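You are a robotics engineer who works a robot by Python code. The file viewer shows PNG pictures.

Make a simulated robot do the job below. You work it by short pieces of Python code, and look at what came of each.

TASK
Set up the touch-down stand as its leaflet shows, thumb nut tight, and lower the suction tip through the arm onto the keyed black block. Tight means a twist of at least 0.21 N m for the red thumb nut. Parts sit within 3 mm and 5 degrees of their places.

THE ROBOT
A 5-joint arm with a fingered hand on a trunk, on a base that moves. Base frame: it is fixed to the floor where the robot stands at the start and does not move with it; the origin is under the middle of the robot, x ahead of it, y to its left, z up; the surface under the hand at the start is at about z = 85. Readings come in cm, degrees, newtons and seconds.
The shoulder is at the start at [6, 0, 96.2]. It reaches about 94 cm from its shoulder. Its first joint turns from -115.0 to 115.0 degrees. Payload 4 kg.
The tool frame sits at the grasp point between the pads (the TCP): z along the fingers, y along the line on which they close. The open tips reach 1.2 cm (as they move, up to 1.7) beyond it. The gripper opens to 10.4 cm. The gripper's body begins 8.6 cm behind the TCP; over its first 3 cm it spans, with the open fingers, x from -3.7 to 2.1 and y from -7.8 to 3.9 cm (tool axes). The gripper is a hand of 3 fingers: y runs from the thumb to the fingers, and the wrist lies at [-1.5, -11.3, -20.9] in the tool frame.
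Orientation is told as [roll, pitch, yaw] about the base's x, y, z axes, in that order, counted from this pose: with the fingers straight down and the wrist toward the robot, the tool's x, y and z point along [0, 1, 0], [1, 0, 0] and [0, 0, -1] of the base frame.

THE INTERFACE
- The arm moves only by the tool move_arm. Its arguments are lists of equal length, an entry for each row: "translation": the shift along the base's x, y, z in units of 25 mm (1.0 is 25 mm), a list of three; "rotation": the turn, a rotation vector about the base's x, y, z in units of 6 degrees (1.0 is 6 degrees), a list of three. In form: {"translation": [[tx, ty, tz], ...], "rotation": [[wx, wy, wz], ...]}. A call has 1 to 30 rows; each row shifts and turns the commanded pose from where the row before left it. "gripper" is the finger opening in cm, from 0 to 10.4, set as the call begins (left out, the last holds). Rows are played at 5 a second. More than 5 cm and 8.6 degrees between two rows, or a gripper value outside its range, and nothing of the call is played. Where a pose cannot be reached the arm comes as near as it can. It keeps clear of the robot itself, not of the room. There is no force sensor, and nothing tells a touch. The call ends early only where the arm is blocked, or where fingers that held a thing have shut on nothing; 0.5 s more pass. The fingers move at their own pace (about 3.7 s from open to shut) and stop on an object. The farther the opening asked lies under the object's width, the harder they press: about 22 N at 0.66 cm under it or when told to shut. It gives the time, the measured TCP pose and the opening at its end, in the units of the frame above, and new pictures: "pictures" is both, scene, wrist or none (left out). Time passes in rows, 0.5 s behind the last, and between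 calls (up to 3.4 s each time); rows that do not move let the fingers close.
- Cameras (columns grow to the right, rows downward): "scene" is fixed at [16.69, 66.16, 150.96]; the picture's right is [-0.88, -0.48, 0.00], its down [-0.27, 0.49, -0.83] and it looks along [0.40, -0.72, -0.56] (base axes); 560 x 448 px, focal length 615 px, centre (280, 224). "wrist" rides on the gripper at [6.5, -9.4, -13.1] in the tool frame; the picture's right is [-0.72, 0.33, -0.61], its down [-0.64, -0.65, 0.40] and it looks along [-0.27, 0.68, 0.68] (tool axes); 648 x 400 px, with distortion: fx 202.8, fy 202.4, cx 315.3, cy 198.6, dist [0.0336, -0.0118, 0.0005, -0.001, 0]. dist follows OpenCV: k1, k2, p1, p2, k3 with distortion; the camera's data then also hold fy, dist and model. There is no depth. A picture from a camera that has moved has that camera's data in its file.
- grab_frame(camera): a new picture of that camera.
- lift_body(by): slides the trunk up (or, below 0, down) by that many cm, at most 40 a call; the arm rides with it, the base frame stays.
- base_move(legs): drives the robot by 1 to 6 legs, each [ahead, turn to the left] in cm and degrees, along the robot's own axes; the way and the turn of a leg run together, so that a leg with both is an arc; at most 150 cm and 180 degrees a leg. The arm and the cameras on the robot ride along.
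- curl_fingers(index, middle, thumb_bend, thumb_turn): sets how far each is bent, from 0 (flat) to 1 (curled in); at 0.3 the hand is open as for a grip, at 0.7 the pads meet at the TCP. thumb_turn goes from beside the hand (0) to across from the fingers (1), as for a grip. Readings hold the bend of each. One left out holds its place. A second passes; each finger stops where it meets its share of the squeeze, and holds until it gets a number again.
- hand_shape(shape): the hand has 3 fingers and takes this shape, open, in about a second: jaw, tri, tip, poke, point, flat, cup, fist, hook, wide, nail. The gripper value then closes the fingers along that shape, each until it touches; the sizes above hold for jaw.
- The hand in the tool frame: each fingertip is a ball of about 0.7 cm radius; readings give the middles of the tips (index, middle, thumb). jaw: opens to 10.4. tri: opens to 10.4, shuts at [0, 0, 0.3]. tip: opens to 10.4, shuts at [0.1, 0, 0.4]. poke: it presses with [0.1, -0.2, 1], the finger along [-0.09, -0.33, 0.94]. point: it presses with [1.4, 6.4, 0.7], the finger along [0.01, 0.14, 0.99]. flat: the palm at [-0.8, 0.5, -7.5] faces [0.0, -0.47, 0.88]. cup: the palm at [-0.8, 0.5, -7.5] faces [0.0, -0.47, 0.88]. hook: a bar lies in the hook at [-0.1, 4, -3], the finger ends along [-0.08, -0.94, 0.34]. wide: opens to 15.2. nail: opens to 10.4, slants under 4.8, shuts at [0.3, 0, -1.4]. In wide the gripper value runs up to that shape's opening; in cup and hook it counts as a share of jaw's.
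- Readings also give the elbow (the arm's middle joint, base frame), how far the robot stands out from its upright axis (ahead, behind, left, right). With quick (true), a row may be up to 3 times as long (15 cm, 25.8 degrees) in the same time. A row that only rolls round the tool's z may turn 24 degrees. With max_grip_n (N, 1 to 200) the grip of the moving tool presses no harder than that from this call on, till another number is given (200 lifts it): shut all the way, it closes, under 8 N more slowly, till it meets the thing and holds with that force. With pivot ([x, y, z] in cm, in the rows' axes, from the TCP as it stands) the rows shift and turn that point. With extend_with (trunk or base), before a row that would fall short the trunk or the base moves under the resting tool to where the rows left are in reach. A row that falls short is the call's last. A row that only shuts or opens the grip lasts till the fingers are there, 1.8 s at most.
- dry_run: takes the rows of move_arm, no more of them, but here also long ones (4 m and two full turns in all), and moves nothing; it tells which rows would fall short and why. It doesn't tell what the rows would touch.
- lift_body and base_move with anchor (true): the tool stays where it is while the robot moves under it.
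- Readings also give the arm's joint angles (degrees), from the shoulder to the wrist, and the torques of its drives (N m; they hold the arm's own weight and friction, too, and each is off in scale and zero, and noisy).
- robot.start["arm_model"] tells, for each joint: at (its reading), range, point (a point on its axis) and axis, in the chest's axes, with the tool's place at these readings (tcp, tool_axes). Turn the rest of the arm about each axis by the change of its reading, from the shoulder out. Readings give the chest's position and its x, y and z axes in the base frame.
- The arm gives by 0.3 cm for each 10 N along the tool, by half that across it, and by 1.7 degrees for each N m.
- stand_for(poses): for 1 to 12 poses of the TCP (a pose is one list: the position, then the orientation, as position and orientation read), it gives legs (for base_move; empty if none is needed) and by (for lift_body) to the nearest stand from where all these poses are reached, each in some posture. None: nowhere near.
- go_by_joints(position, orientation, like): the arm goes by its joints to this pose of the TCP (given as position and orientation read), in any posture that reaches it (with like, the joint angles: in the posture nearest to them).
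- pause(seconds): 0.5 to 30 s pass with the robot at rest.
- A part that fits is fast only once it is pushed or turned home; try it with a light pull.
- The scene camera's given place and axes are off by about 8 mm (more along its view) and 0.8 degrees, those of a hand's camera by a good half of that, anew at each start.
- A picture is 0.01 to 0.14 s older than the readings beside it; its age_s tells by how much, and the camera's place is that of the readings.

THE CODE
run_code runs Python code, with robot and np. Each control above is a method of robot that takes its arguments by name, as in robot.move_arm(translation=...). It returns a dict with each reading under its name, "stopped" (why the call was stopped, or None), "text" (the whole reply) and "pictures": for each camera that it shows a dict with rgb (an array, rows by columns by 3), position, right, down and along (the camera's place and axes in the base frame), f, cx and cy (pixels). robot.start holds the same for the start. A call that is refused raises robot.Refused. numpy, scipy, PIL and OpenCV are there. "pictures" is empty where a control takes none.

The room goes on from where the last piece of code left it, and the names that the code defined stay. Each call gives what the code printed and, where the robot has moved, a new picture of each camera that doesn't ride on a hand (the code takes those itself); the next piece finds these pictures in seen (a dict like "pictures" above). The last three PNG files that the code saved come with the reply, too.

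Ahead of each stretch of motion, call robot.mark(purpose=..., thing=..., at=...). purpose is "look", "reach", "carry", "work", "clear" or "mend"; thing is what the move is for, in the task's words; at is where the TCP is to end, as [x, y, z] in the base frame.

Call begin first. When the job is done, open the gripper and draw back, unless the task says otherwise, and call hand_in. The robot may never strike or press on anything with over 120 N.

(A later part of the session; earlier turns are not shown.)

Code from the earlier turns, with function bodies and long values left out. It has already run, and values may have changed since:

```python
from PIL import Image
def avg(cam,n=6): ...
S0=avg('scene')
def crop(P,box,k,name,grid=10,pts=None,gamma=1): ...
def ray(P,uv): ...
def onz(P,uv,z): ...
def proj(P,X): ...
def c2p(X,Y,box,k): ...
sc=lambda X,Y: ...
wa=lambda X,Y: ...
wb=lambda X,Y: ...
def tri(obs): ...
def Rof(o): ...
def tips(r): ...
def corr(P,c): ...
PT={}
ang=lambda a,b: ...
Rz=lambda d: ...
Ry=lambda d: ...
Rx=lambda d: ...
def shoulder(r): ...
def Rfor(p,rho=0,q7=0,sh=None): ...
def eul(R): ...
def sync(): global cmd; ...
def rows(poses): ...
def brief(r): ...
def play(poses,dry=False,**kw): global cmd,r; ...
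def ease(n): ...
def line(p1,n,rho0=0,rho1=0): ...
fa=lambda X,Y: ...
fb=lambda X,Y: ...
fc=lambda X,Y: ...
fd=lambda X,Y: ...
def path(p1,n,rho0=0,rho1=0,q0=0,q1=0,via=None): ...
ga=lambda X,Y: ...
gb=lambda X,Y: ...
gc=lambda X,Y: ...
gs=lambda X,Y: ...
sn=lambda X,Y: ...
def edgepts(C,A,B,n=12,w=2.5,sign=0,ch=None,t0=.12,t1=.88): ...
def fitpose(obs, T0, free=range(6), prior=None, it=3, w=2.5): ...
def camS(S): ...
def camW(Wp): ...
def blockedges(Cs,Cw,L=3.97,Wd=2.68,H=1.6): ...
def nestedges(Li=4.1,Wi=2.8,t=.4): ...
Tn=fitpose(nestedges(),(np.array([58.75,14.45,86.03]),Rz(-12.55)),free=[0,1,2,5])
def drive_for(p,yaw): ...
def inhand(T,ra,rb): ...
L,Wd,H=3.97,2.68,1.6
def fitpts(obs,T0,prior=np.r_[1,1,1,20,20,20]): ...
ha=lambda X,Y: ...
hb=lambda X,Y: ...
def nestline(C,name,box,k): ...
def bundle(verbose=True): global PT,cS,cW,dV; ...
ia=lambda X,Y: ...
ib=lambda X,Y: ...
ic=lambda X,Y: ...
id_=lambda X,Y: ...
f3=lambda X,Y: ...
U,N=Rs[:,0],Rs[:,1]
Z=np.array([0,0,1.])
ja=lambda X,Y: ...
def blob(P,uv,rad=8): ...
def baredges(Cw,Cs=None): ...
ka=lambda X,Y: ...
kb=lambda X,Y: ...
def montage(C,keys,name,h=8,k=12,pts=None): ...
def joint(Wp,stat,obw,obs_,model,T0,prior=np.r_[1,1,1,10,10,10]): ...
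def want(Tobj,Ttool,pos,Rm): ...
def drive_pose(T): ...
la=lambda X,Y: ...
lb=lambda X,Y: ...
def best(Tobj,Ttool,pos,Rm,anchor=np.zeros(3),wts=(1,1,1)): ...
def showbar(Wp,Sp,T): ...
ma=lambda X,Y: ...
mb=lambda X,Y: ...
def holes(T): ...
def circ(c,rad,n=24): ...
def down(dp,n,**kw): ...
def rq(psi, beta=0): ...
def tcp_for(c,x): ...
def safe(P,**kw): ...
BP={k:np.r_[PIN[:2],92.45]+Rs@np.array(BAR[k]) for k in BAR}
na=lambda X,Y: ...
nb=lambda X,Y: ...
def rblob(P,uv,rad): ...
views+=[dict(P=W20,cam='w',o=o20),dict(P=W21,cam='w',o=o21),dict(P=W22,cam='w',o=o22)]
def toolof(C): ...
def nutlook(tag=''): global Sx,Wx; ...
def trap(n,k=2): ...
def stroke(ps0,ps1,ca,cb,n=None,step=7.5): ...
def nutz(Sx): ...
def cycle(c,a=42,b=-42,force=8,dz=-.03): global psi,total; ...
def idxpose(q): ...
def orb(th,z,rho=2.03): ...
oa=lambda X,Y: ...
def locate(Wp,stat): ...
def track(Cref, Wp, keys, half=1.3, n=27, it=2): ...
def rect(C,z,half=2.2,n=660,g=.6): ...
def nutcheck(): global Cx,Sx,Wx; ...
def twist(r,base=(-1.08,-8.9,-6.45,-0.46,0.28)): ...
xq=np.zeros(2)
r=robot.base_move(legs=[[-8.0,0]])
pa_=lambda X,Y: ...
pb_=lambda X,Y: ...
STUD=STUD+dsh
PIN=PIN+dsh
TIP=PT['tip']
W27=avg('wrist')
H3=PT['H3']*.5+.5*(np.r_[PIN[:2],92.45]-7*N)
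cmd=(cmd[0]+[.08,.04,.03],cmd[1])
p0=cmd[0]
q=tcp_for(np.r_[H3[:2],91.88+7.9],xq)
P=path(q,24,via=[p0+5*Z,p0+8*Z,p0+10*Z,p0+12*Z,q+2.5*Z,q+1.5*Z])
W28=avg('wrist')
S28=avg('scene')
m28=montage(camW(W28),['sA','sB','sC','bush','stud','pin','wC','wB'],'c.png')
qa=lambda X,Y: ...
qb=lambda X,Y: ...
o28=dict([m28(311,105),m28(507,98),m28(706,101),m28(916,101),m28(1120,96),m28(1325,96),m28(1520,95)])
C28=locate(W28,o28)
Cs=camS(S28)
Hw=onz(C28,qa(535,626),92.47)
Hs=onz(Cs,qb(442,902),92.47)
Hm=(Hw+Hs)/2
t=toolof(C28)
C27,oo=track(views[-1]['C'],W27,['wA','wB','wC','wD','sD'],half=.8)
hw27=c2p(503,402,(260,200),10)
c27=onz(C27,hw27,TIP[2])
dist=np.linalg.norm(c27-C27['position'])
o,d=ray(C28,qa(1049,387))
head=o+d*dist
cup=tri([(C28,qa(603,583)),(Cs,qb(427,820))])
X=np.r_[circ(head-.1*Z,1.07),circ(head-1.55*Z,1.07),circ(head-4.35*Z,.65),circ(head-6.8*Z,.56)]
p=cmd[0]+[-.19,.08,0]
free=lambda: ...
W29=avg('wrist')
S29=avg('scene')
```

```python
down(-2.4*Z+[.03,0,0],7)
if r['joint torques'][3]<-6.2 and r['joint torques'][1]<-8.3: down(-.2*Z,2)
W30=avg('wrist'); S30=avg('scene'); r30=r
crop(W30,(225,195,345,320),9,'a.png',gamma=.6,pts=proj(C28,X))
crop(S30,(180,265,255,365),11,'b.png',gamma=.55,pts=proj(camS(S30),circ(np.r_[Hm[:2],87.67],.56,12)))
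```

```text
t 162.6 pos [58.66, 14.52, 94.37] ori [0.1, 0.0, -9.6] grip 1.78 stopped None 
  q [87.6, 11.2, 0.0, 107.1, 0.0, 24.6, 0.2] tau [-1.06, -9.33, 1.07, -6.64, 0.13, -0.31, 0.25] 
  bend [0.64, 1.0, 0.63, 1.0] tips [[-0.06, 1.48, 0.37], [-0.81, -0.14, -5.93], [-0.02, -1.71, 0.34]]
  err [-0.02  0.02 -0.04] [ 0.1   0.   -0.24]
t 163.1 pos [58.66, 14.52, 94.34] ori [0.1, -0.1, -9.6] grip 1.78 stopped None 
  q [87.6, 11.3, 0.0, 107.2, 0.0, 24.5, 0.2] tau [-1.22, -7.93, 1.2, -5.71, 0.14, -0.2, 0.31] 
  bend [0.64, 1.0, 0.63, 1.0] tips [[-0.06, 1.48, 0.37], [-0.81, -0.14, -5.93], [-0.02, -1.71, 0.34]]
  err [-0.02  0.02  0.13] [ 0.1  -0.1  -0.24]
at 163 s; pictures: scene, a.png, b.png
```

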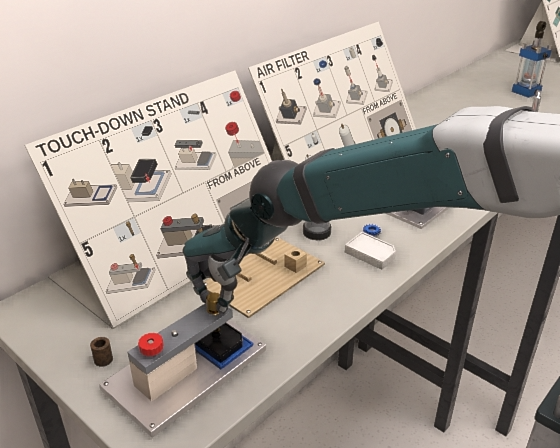

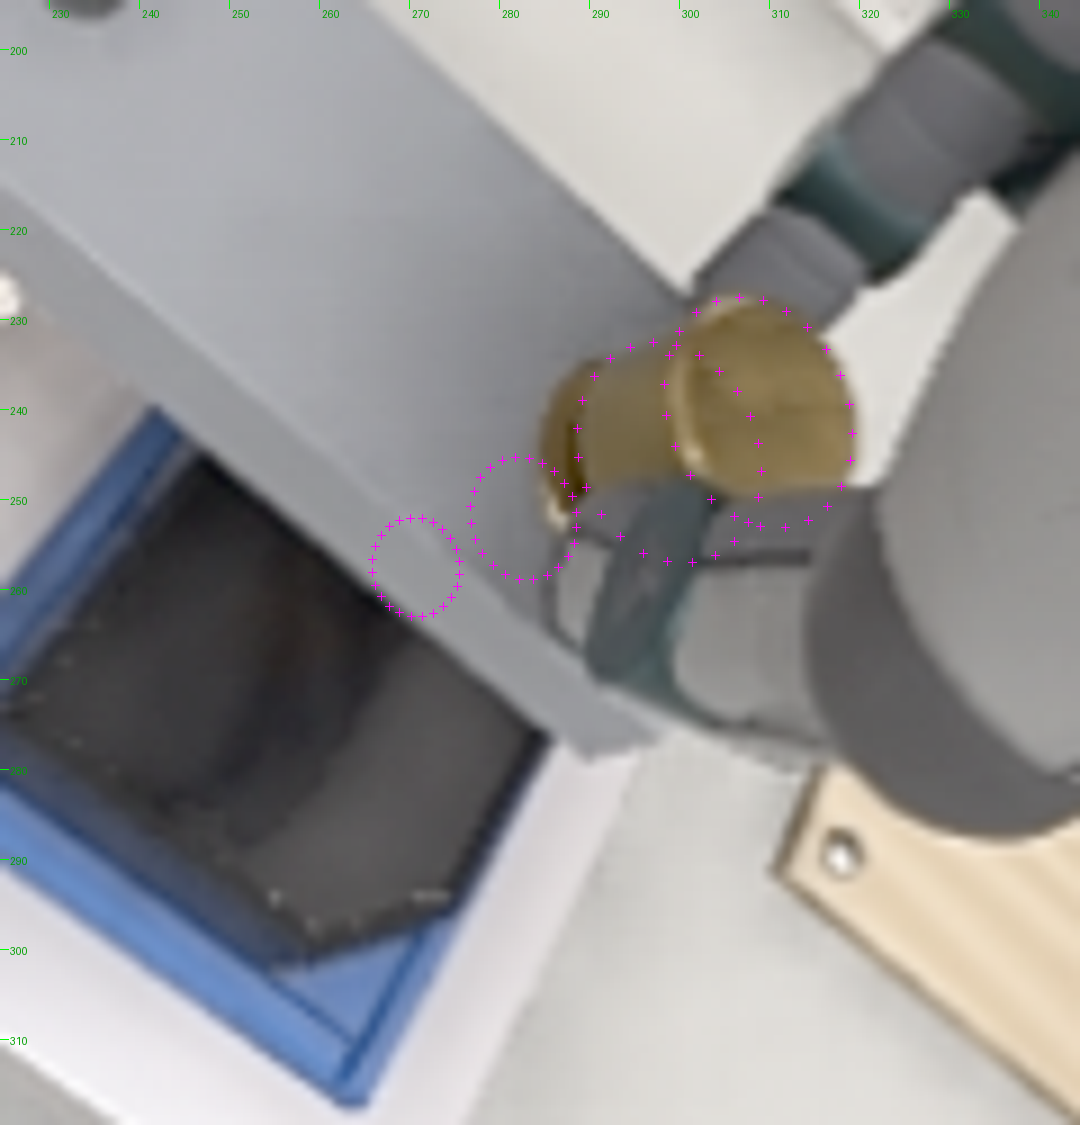

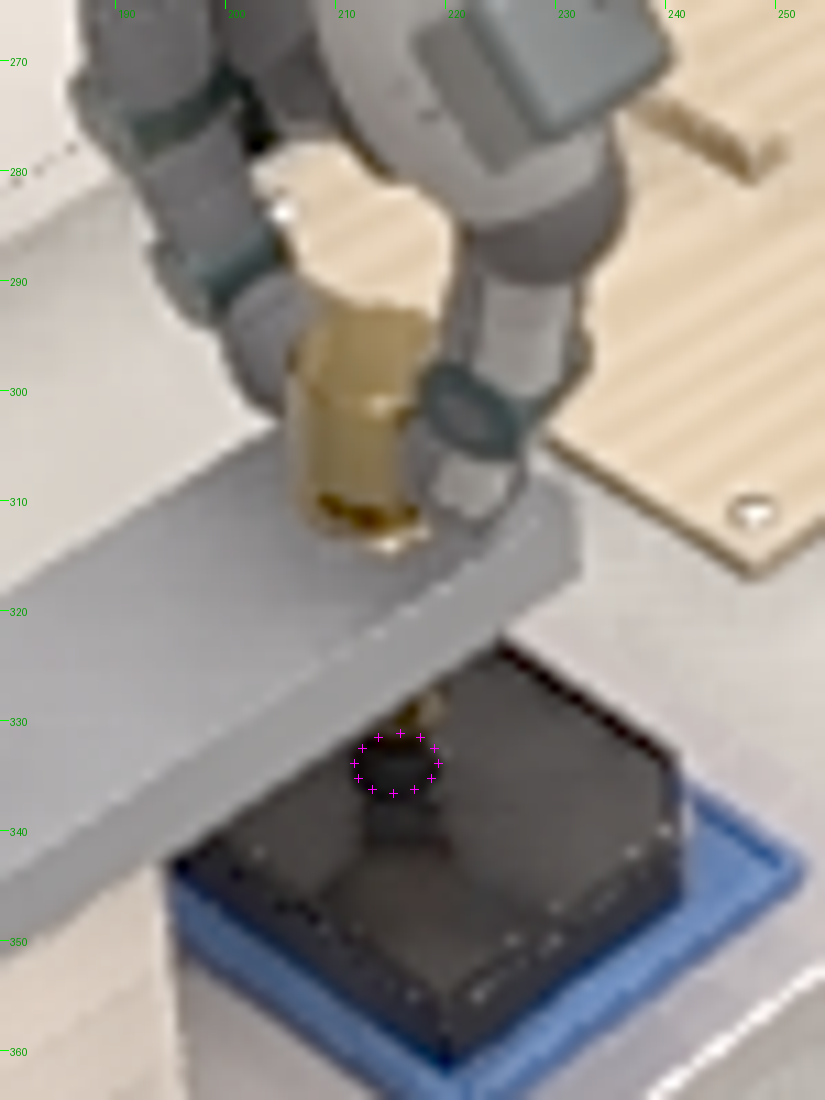

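```python
end=np.array([53.0,13.0,109.0])
robot.mark(purpose='clear',thing='suction tip',at=end.tolist())
safe([(cmd[0]+.08*Z,cmd[1]),(cmd[0]+.13*Z,cmd[1])]+[(p+.13*Z,Q) for p,Q in path(end,12,via=[cmd[0]+4*Z,cmd[0]+11*Z])],gripper=8.0)
W31=avg('wrist'); S31=avg('scene'); Cs=camS(S31)
X=np.r_[circ(np.r_[STUD[:2],94.04],1.52,12),circ(np.r_[Hm[:2],87.67+7.05],1.0,8),np.array([BP[k] for k in('aL','aLf','aR','aRf')]),np.array([[a*L,b*Wd,H] for a,b in[(-1,1),(-.7,-1)]])@Tn[1].T+[58.76,14.45,86.07]]
crop(S31,(90,275,275,440),7,'a.png',pts=proj(Cs,X),gamma=.8)
crop(W31,(0,100,400,400),4,'b.png',grid=0)
Image.fromarray(np.hstack([S0['rgb'],S31['rgb']])).resize((1904,762),Image.LANCZOS).save('c.png'); print(nutz(S31))
```

```text
t 167.3 pos [53.0, 12.96, 109.17] ori [-0.1, -0.2, -12.2] grip 8.01 stopped None 
  q [90.4, -2.6, 0.0, 99.1, 0.0, 46.3, -0.2] tau [-0.7, -5.35, 1.52, -7.09, 0.14, -0.34, 0.21] 
  bend [0.39, 0.93, 0.39, 0.99] tips [[0.01, 4.65, 0.4], [-0.77, -0.39, -4.84], [-0.04, -4.81, 0.29]]
  err [ 0.   -0.04  0.04] [-0.1  -0.2  -0.03]
(np.float64(94.005), np.float64(0.08), np.float64(334.44), np.float64(354.65))
at 167 s; pictures: scene, a.png, b.png, c.png
```

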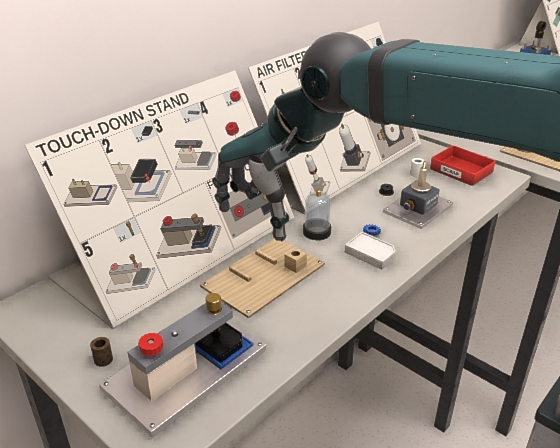

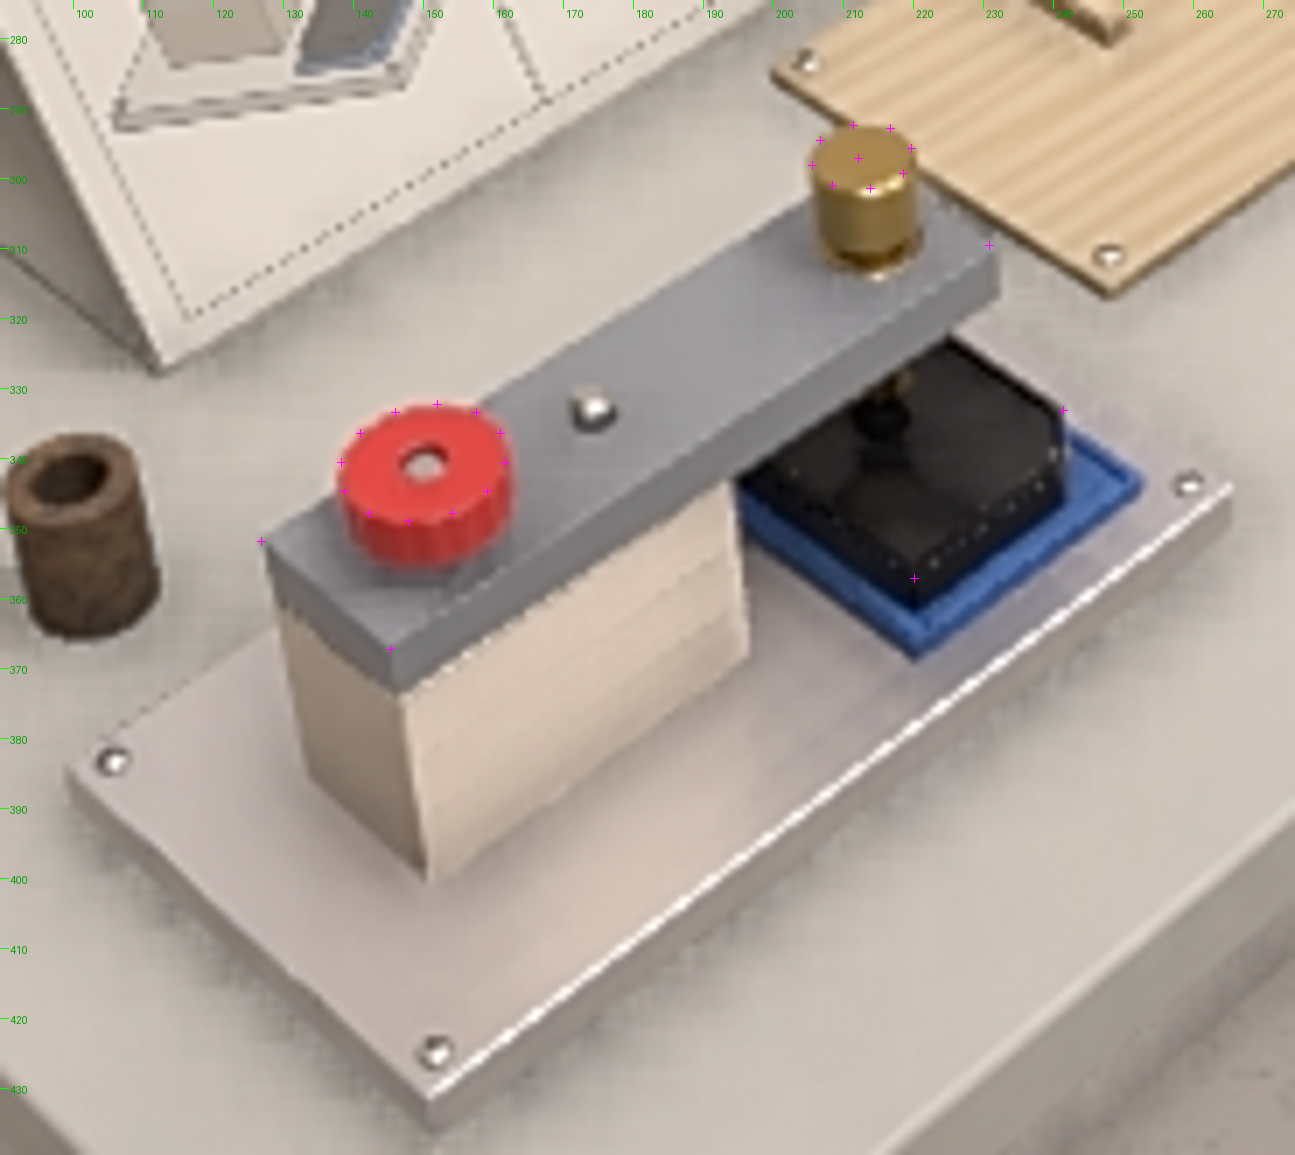

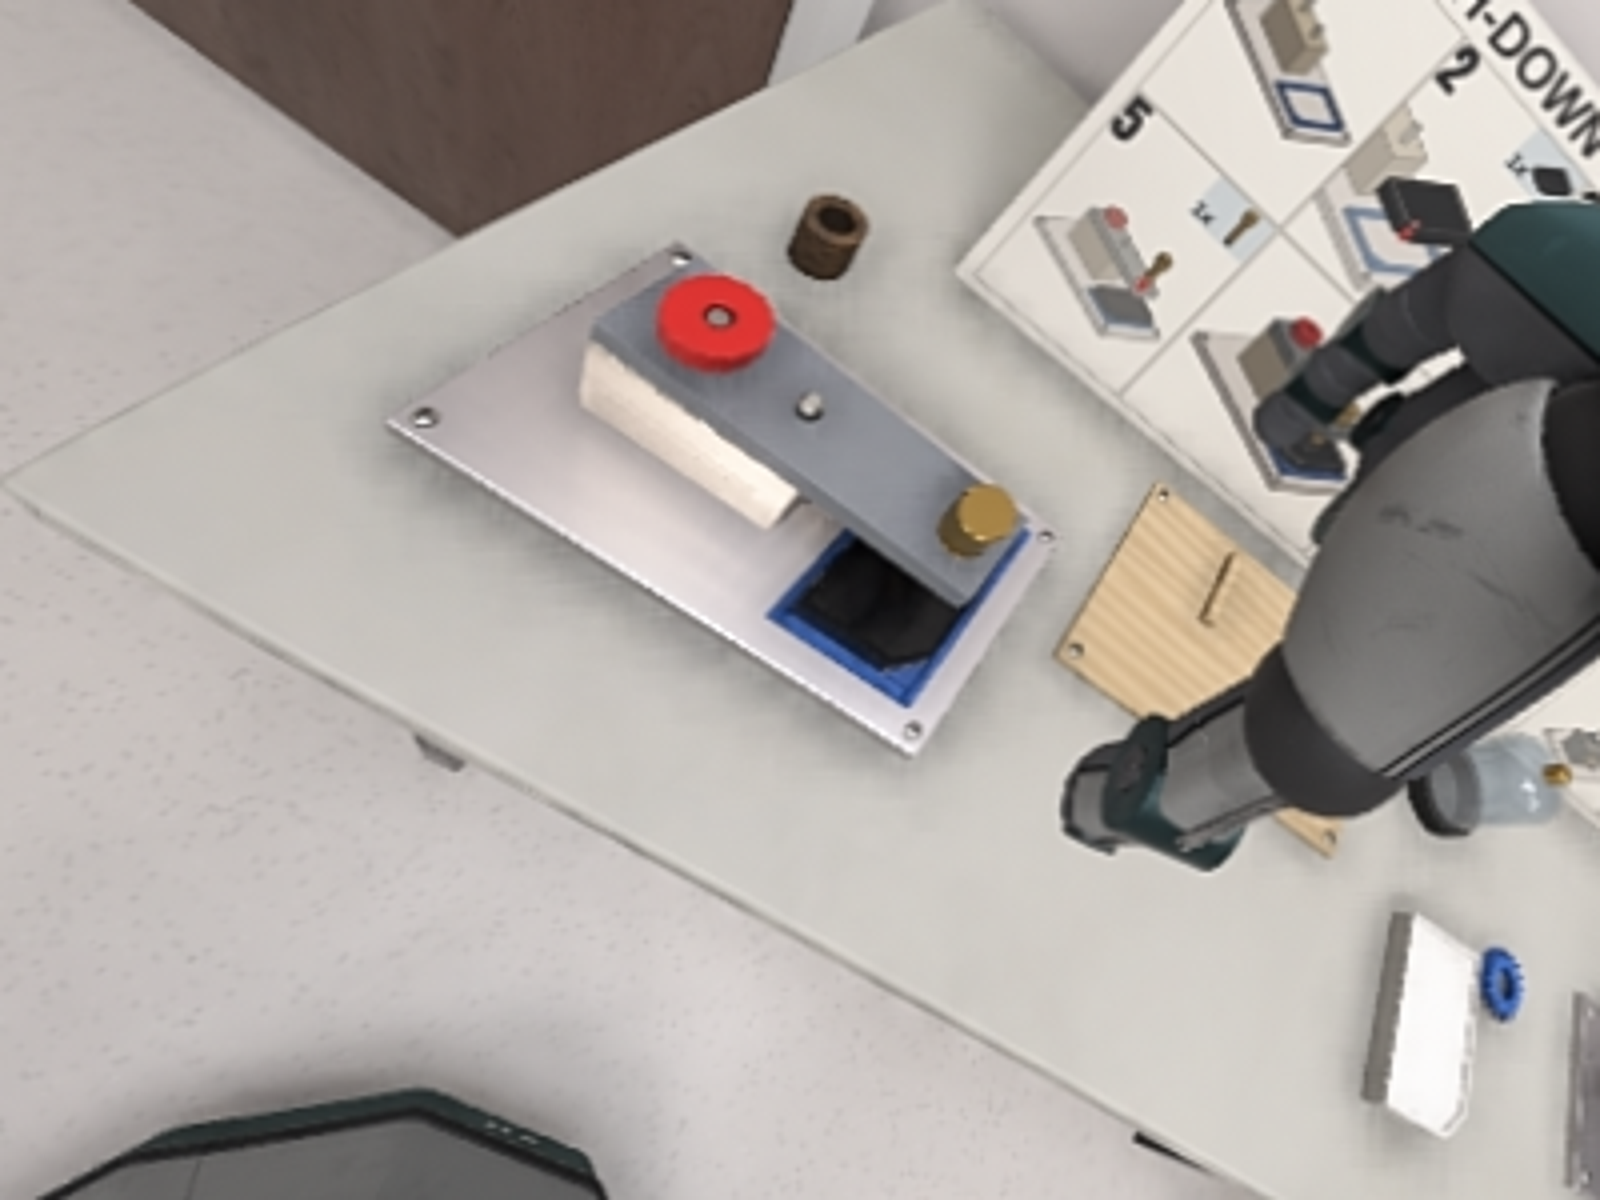

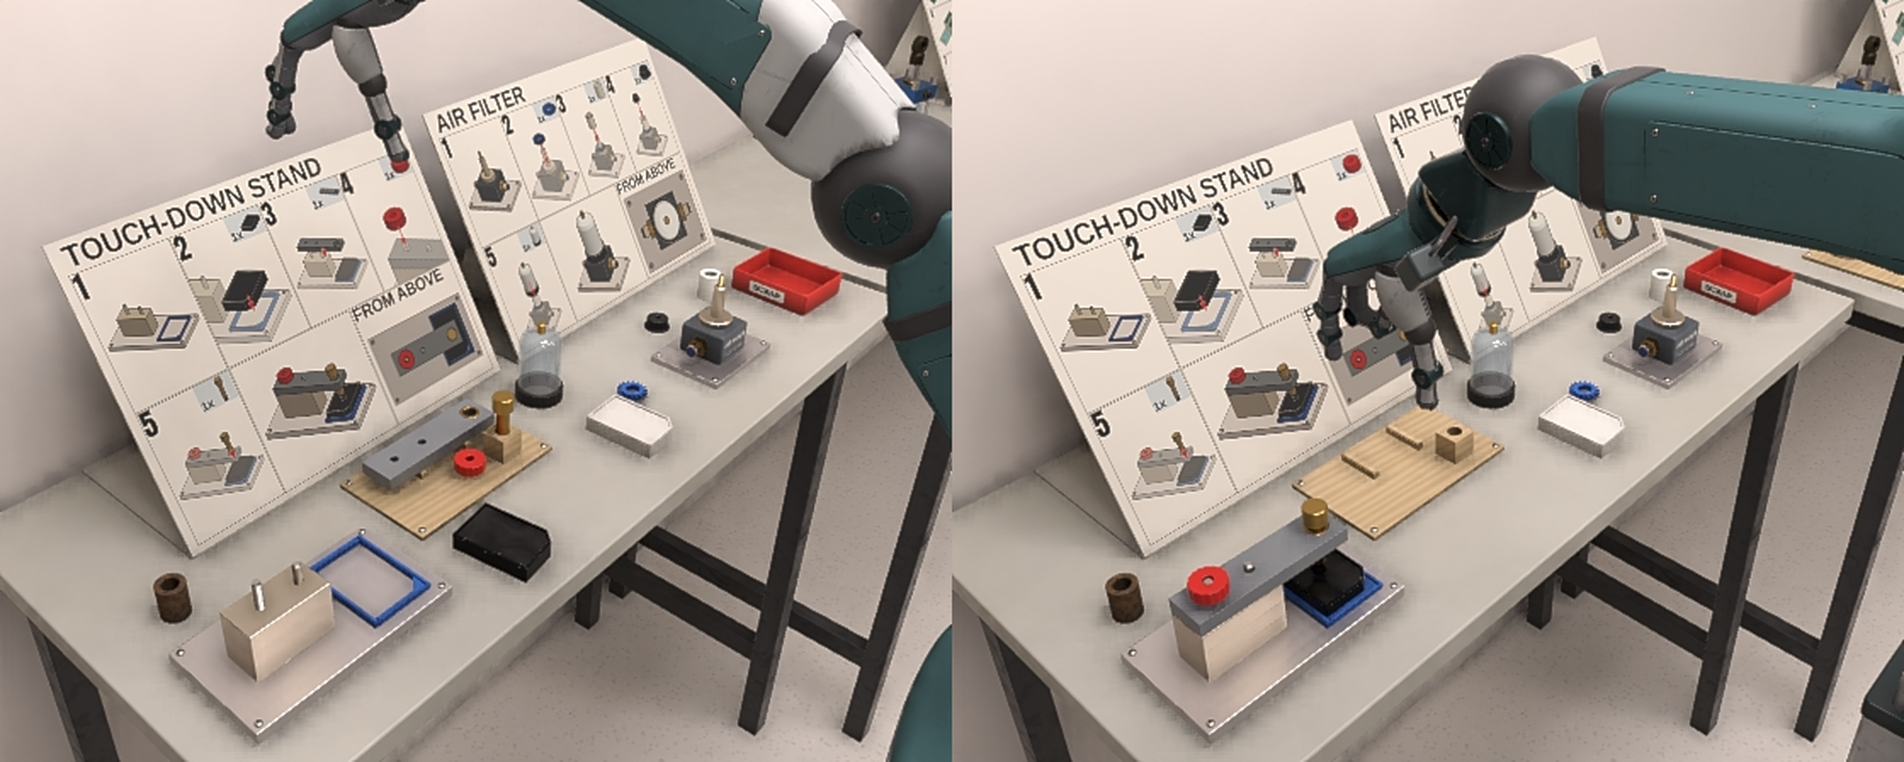

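Request:
hand_in()

```text
Handed in.
```

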